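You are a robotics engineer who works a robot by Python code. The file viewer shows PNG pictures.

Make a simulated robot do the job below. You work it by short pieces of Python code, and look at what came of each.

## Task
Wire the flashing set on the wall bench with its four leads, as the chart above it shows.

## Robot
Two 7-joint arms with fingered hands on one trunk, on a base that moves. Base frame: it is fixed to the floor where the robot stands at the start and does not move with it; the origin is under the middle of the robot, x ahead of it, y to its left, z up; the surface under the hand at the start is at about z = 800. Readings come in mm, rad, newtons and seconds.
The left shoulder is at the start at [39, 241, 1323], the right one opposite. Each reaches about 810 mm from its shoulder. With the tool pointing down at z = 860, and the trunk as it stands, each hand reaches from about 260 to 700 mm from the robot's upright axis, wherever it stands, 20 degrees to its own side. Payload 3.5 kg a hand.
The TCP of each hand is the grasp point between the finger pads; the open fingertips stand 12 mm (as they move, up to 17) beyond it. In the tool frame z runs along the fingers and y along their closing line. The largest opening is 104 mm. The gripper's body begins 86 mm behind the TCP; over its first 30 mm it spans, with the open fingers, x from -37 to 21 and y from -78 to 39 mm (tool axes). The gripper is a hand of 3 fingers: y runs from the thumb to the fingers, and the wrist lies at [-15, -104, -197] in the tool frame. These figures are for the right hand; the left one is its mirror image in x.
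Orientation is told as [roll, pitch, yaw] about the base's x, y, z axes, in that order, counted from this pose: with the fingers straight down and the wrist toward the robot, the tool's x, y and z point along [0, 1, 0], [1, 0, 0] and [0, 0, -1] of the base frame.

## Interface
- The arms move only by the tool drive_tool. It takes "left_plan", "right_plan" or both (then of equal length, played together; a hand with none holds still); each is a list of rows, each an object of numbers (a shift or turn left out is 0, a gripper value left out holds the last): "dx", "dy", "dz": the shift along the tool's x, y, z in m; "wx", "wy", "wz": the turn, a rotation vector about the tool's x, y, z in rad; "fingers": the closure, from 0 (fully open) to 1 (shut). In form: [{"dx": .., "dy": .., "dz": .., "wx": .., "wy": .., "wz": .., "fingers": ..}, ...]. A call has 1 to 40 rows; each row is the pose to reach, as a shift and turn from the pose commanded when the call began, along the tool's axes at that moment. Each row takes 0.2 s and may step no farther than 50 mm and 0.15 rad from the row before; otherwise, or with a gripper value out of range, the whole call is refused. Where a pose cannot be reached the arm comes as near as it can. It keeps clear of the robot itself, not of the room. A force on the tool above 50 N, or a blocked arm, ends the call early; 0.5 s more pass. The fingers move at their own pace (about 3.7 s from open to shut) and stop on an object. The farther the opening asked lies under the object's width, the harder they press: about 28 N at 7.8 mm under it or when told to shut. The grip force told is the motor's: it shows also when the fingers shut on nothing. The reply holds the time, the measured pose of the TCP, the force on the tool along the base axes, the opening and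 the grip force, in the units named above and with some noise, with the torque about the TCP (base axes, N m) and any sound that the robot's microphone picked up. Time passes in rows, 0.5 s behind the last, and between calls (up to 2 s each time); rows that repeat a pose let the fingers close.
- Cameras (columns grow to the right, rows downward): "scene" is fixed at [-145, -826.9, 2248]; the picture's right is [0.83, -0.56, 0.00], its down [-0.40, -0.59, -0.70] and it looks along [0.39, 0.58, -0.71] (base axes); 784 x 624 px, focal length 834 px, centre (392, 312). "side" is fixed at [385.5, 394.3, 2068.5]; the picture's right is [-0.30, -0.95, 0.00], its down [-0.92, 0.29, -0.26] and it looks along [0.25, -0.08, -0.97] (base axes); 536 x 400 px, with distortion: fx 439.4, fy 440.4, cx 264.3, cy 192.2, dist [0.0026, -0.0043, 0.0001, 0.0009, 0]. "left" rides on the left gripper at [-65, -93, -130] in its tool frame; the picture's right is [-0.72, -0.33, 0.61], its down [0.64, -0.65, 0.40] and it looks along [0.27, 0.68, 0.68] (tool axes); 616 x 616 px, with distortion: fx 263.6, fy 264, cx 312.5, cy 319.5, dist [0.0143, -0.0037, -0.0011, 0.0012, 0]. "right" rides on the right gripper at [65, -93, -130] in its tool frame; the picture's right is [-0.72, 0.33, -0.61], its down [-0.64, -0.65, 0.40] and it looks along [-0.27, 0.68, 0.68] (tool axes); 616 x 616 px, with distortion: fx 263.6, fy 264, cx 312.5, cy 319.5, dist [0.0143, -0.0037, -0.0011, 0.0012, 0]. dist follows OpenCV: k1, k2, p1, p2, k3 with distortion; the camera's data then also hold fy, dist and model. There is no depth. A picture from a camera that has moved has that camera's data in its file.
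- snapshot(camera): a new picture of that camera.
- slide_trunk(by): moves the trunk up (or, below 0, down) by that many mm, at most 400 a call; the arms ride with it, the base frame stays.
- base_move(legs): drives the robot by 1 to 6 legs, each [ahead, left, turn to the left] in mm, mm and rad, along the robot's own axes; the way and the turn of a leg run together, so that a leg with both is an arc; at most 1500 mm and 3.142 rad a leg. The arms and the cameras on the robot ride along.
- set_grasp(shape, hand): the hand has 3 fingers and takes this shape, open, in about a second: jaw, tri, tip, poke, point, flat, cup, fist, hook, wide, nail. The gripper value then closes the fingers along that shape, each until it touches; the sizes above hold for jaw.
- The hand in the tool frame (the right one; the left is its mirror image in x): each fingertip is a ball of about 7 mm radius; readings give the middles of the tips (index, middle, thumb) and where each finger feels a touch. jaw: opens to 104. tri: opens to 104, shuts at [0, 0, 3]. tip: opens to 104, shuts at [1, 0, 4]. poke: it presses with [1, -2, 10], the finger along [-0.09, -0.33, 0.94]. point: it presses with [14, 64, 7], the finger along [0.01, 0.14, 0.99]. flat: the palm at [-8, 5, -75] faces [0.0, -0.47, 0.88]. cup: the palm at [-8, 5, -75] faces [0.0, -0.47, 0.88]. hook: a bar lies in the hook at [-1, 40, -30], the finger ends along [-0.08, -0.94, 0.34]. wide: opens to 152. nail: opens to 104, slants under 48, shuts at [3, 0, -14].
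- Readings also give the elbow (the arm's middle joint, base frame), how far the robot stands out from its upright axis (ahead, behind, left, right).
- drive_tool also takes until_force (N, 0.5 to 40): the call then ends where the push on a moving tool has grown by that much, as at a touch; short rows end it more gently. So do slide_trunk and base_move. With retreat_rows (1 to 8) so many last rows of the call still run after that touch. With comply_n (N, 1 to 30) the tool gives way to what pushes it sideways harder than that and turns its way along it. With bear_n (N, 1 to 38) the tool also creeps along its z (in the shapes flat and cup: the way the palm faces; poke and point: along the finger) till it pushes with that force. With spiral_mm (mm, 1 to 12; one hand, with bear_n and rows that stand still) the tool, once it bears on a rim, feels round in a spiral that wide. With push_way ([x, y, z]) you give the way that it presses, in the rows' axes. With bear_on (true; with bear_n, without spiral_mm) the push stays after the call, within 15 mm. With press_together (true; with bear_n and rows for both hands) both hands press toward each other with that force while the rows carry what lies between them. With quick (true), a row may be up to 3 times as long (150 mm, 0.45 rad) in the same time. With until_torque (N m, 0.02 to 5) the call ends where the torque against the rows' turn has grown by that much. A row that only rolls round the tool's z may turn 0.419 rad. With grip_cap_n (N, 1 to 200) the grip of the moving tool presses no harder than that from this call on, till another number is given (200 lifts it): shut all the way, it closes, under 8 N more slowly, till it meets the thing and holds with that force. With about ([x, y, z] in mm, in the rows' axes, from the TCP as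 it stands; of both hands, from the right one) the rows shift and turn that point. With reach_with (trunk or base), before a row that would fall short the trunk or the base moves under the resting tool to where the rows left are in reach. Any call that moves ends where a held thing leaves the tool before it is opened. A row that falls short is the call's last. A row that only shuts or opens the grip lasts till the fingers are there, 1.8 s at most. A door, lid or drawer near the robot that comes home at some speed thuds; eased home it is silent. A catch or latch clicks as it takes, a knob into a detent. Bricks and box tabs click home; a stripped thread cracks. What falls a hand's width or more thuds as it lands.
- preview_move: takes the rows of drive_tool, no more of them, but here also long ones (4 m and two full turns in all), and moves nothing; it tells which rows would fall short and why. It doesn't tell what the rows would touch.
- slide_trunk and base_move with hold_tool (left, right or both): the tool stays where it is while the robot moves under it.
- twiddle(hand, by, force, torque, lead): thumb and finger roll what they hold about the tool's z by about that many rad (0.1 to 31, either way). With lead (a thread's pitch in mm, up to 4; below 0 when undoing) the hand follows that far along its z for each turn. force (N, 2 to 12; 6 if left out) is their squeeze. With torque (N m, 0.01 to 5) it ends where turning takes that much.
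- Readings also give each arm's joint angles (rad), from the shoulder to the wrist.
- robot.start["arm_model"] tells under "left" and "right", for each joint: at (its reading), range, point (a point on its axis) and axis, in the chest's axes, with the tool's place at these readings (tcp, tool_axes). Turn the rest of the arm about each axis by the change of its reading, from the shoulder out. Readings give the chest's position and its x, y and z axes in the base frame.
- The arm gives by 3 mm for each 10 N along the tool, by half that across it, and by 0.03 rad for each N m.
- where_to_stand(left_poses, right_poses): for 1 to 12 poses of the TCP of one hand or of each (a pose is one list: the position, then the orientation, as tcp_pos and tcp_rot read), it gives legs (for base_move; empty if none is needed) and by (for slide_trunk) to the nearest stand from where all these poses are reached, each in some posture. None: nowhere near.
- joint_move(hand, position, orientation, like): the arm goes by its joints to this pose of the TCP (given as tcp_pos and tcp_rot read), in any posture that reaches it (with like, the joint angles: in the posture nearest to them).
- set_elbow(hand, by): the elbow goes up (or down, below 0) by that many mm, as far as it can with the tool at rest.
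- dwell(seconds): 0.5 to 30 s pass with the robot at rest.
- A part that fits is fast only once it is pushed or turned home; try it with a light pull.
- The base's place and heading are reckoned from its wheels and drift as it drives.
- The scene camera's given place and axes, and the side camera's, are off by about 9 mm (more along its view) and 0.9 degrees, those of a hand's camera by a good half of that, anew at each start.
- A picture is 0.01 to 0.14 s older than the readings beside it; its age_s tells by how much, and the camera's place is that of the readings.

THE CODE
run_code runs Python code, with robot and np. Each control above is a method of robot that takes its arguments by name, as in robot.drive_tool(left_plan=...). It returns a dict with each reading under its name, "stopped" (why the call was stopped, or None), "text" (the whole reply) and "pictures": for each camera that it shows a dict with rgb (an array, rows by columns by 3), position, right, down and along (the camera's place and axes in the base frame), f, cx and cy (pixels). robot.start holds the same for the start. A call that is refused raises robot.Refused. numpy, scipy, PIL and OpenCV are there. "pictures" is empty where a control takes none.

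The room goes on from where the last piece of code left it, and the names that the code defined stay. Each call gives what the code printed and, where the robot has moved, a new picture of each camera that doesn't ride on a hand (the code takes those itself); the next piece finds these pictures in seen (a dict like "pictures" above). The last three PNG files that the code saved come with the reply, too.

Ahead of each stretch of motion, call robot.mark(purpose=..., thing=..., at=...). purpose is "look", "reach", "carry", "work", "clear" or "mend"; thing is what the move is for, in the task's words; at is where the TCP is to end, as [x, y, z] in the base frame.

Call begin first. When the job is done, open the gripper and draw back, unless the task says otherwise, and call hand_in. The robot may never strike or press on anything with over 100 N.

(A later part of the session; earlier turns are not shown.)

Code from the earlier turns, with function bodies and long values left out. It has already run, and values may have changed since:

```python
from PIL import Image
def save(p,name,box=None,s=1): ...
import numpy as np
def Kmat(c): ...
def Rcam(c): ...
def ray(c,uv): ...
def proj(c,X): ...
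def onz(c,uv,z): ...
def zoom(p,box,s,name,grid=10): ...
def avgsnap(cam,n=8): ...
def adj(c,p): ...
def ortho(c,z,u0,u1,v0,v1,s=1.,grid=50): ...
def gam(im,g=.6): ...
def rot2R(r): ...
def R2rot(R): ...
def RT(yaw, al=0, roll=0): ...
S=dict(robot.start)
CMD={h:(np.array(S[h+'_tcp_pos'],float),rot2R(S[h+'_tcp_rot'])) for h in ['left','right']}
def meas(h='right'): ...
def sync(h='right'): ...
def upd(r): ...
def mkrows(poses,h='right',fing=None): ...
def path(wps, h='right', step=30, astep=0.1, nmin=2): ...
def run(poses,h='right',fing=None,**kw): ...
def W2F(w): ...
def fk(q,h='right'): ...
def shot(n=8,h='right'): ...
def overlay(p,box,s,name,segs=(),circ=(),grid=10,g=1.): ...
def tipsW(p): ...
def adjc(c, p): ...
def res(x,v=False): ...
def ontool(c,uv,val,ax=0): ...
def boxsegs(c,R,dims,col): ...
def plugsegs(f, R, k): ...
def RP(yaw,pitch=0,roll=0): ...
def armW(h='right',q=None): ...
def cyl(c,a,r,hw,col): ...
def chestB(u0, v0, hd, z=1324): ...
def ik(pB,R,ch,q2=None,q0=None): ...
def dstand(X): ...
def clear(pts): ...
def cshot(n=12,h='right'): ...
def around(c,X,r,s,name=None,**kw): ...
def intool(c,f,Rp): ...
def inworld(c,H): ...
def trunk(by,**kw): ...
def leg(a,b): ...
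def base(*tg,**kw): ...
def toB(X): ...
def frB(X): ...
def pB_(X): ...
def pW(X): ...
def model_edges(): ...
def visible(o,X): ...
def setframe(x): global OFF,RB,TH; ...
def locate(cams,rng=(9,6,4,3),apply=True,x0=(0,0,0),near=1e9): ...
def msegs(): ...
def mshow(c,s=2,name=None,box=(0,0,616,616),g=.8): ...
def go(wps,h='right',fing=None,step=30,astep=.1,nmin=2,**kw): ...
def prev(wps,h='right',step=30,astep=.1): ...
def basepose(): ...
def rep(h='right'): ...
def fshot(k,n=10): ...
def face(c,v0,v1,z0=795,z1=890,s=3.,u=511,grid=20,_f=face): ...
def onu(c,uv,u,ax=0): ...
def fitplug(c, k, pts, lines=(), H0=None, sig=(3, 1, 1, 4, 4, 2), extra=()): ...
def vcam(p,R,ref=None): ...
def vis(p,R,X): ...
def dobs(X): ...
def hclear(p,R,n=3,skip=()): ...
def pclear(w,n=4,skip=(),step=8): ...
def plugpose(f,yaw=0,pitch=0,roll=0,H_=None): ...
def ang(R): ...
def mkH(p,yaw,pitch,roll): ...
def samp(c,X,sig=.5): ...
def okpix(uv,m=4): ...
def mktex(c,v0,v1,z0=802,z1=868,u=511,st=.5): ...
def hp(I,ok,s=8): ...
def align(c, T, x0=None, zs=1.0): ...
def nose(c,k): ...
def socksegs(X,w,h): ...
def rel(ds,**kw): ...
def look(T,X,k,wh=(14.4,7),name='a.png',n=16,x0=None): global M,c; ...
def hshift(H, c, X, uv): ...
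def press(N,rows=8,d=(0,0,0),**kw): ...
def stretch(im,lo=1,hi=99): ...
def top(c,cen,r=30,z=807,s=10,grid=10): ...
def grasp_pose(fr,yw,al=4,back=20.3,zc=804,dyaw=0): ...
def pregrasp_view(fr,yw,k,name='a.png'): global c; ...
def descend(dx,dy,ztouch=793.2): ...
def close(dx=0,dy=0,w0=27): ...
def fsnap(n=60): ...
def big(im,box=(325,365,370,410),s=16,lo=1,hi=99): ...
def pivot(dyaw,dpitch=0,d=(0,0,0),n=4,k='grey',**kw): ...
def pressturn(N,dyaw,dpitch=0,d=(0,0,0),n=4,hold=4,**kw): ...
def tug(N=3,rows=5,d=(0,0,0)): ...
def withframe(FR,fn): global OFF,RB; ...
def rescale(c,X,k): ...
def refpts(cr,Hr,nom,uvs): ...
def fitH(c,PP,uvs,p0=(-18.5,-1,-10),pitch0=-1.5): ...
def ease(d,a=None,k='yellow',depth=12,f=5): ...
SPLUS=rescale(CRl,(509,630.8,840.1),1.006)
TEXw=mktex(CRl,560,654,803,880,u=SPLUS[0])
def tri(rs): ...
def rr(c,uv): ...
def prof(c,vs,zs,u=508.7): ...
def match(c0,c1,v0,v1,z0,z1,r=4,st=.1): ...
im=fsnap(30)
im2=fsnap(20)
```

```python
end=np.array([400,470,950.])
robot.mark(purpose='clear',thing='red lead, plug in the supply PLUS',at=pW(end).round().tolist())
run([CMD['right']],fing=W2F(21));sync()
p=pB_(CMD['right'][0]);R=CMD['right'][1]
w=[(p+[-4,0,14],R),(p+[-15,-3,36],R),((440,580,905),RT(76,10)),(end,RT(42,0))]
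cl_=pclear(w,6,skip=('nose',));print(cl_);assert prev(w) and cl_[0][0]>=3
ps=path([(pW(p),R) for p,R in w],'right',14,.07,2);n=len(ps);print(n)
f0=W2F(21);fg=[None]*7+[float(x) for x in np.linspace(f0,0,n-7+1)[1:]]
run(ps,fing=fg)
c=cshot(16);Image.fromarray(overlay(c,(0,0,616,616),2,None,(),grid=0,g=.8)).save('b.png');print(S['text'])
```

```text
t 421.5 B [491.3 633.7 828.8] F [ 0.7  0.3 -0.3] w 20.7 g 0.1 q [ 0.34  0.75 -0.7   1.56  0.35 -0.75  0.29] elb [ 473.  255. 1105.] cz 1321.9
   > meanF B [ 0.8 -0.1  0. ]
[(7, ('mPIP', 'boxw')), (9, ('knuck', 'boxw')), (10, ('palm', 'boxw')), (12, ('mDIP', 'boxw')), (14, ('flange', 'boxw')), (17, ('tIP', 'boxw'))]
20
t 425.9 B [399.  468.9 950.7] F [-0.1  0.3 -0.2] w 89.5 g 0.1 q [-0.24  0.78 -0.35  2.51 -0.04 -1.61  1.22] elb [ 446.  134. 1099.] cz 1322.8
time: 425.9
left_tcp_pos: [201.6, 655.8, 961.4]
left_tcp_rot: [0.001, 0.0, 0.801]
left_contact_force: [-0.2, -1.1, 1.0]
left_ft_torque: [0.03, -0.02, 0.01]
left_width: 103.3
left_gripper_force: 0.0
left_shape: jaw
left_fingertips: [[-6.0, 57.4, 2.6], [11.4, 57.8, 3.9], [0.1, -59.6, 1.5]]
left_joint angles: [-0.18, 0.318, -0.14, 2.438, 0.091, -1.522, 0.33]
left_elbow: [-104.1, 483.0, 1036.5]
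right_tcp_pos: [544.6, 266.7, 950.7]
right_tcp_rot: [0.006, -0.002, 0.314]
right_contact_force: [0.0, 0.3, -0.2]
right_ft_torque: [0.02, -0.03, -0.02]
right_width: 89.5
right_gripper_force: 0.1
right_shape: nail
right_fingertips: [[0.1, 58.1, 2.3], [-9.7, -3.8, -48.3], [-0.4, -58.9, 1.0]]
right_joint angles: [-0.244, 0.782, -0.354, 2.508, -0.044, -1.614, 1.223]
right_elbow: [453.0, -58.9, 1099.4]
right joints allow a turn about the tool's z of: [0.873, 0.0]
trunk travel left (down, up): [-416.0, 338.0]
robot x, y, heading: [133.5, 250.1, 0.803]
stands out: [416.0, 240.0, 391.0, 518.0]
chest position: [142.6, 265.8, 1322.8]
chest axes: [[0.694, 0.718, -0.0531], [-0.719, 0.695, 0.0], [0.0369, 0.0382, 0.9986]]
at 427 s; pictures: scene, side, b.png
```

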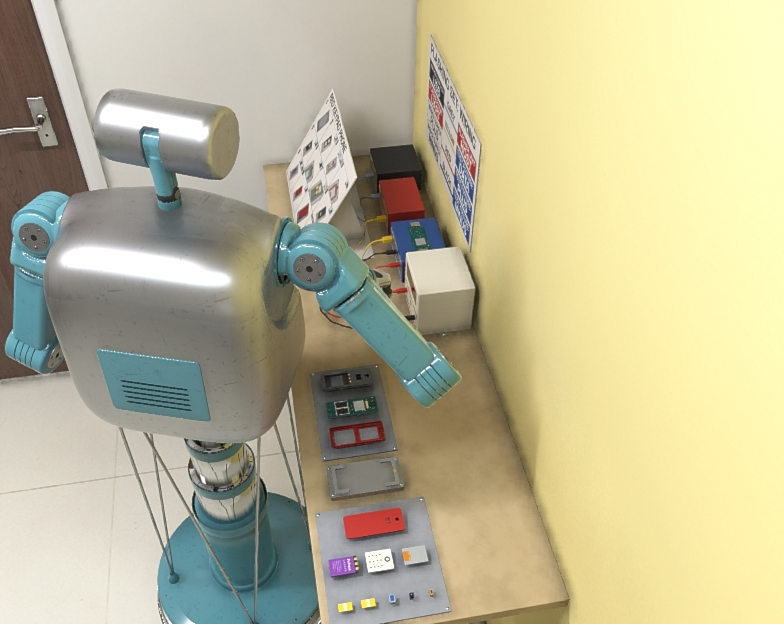

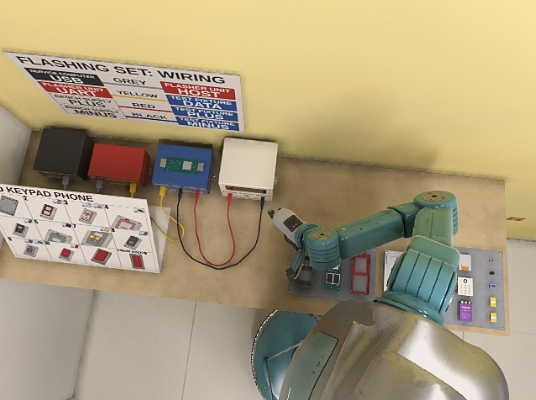

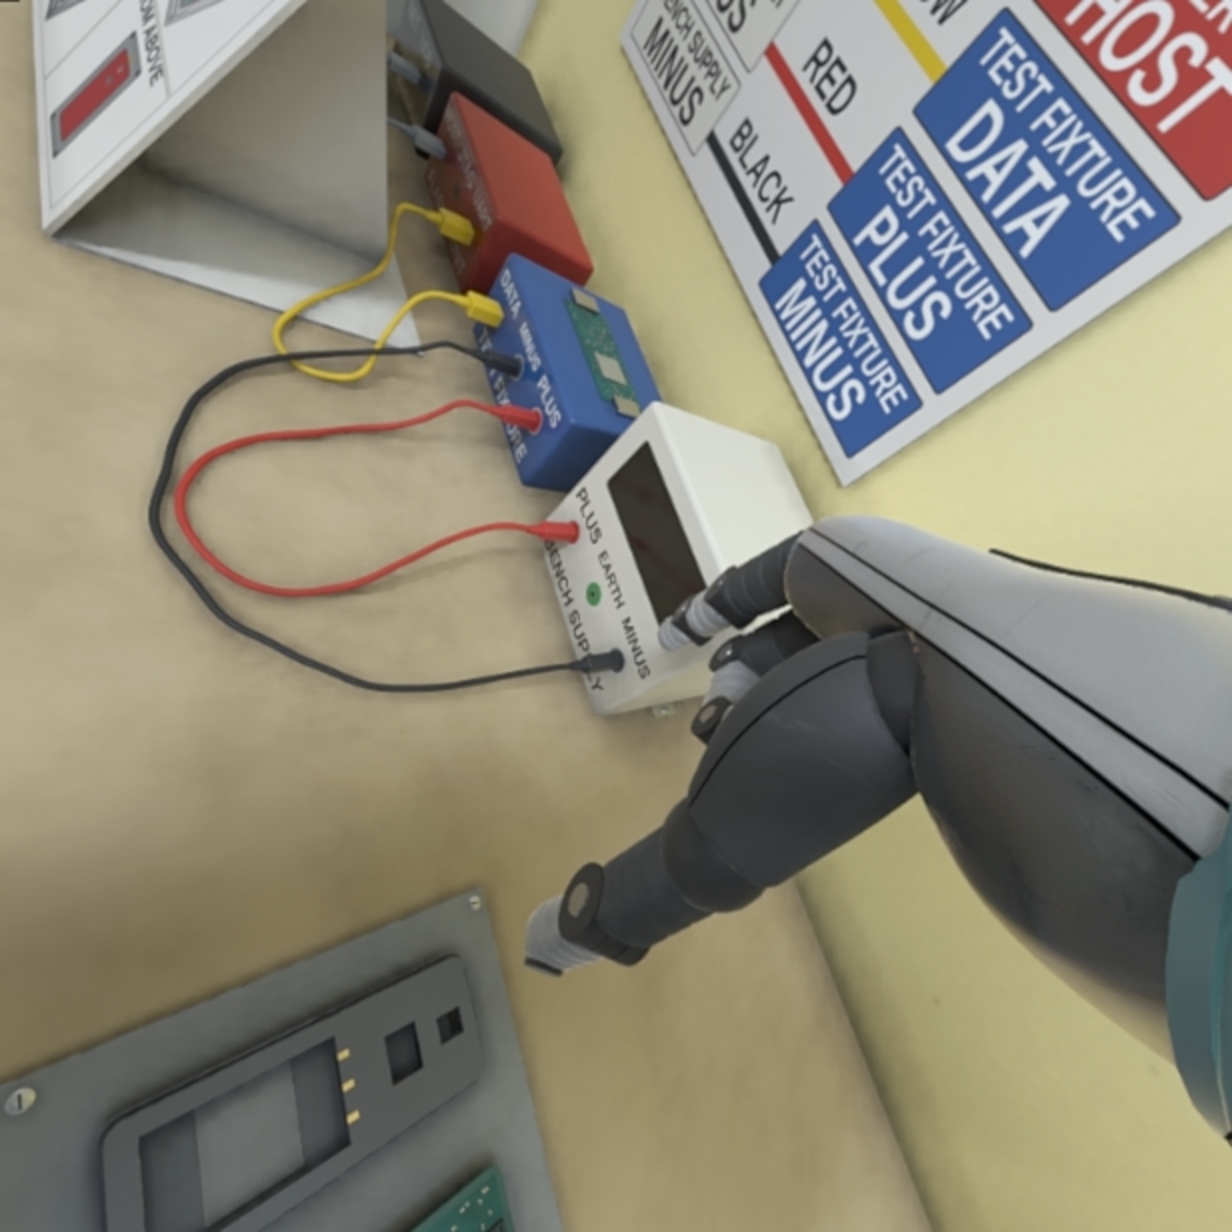

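```python
c=cshot(30);sd=fshot('side',20);sc=fshot('scene',20)
Image.fromarray(np.hstack([overlay(c,(180,10,300,230),5,None,(),grid=0,g=.55),overlay(sc,(340,130,460,350),5,None,(),grid=0,g=.7)])).save('a.png')
s0=robot.start['pictures']
Image.fromarray(np.vstack([overlay(x,(0,110,536,340),2,None,(),grid=0) for x in (s0['side'],sd)])).save('b.png')
Image.fromarray(np.hstack([overlay(x,(250,80,580,624),2,None,(),grid=0) for x in (s0['scene'],sc)])).save('c.png')
```

```text
at 434 s; pictures: a.png, b.png, c.png
```

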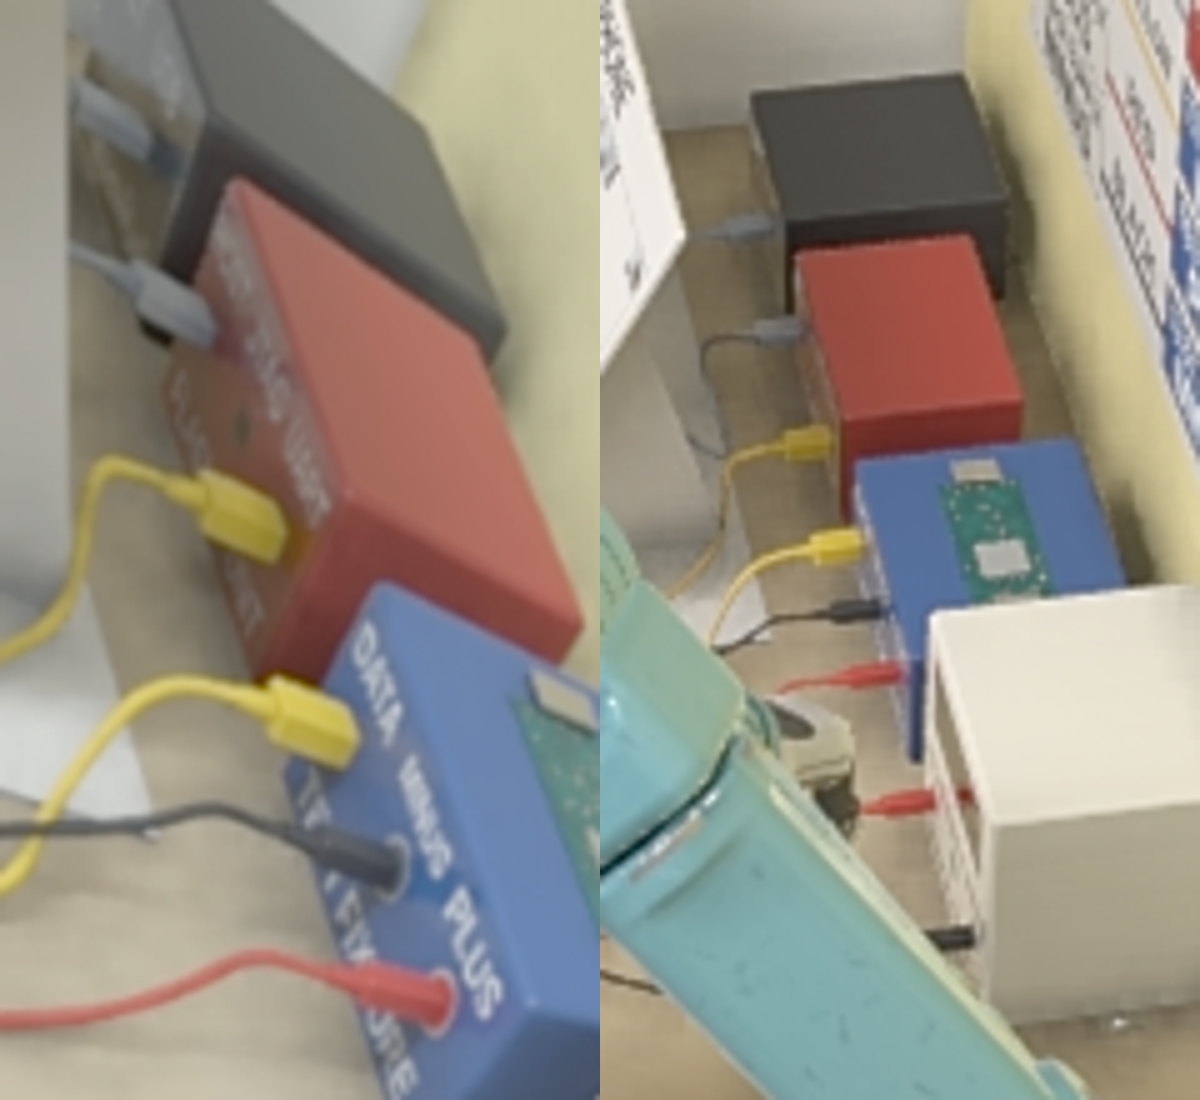

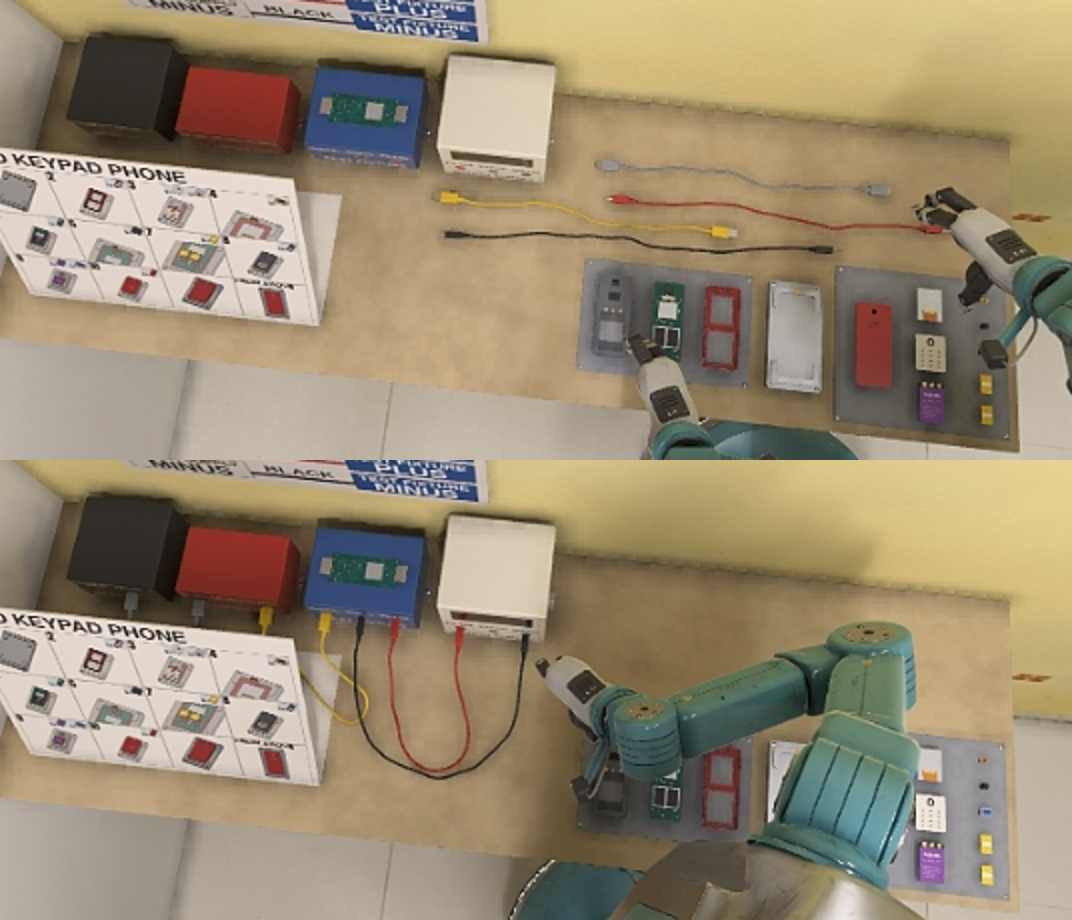

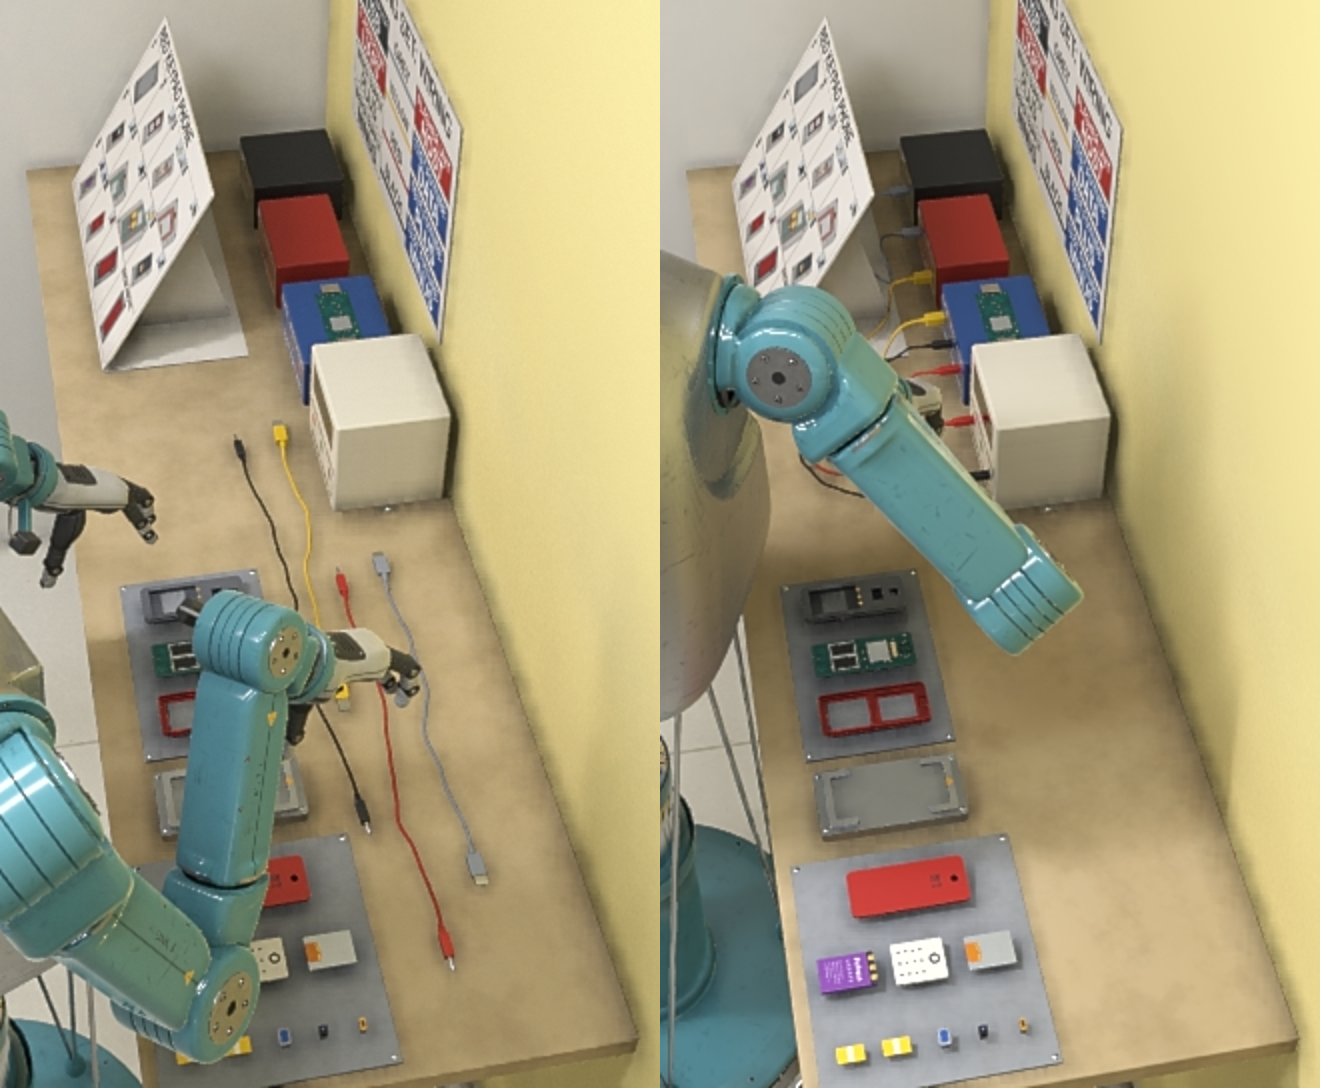

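Request:
hand_in()

```text
Handed in.
```

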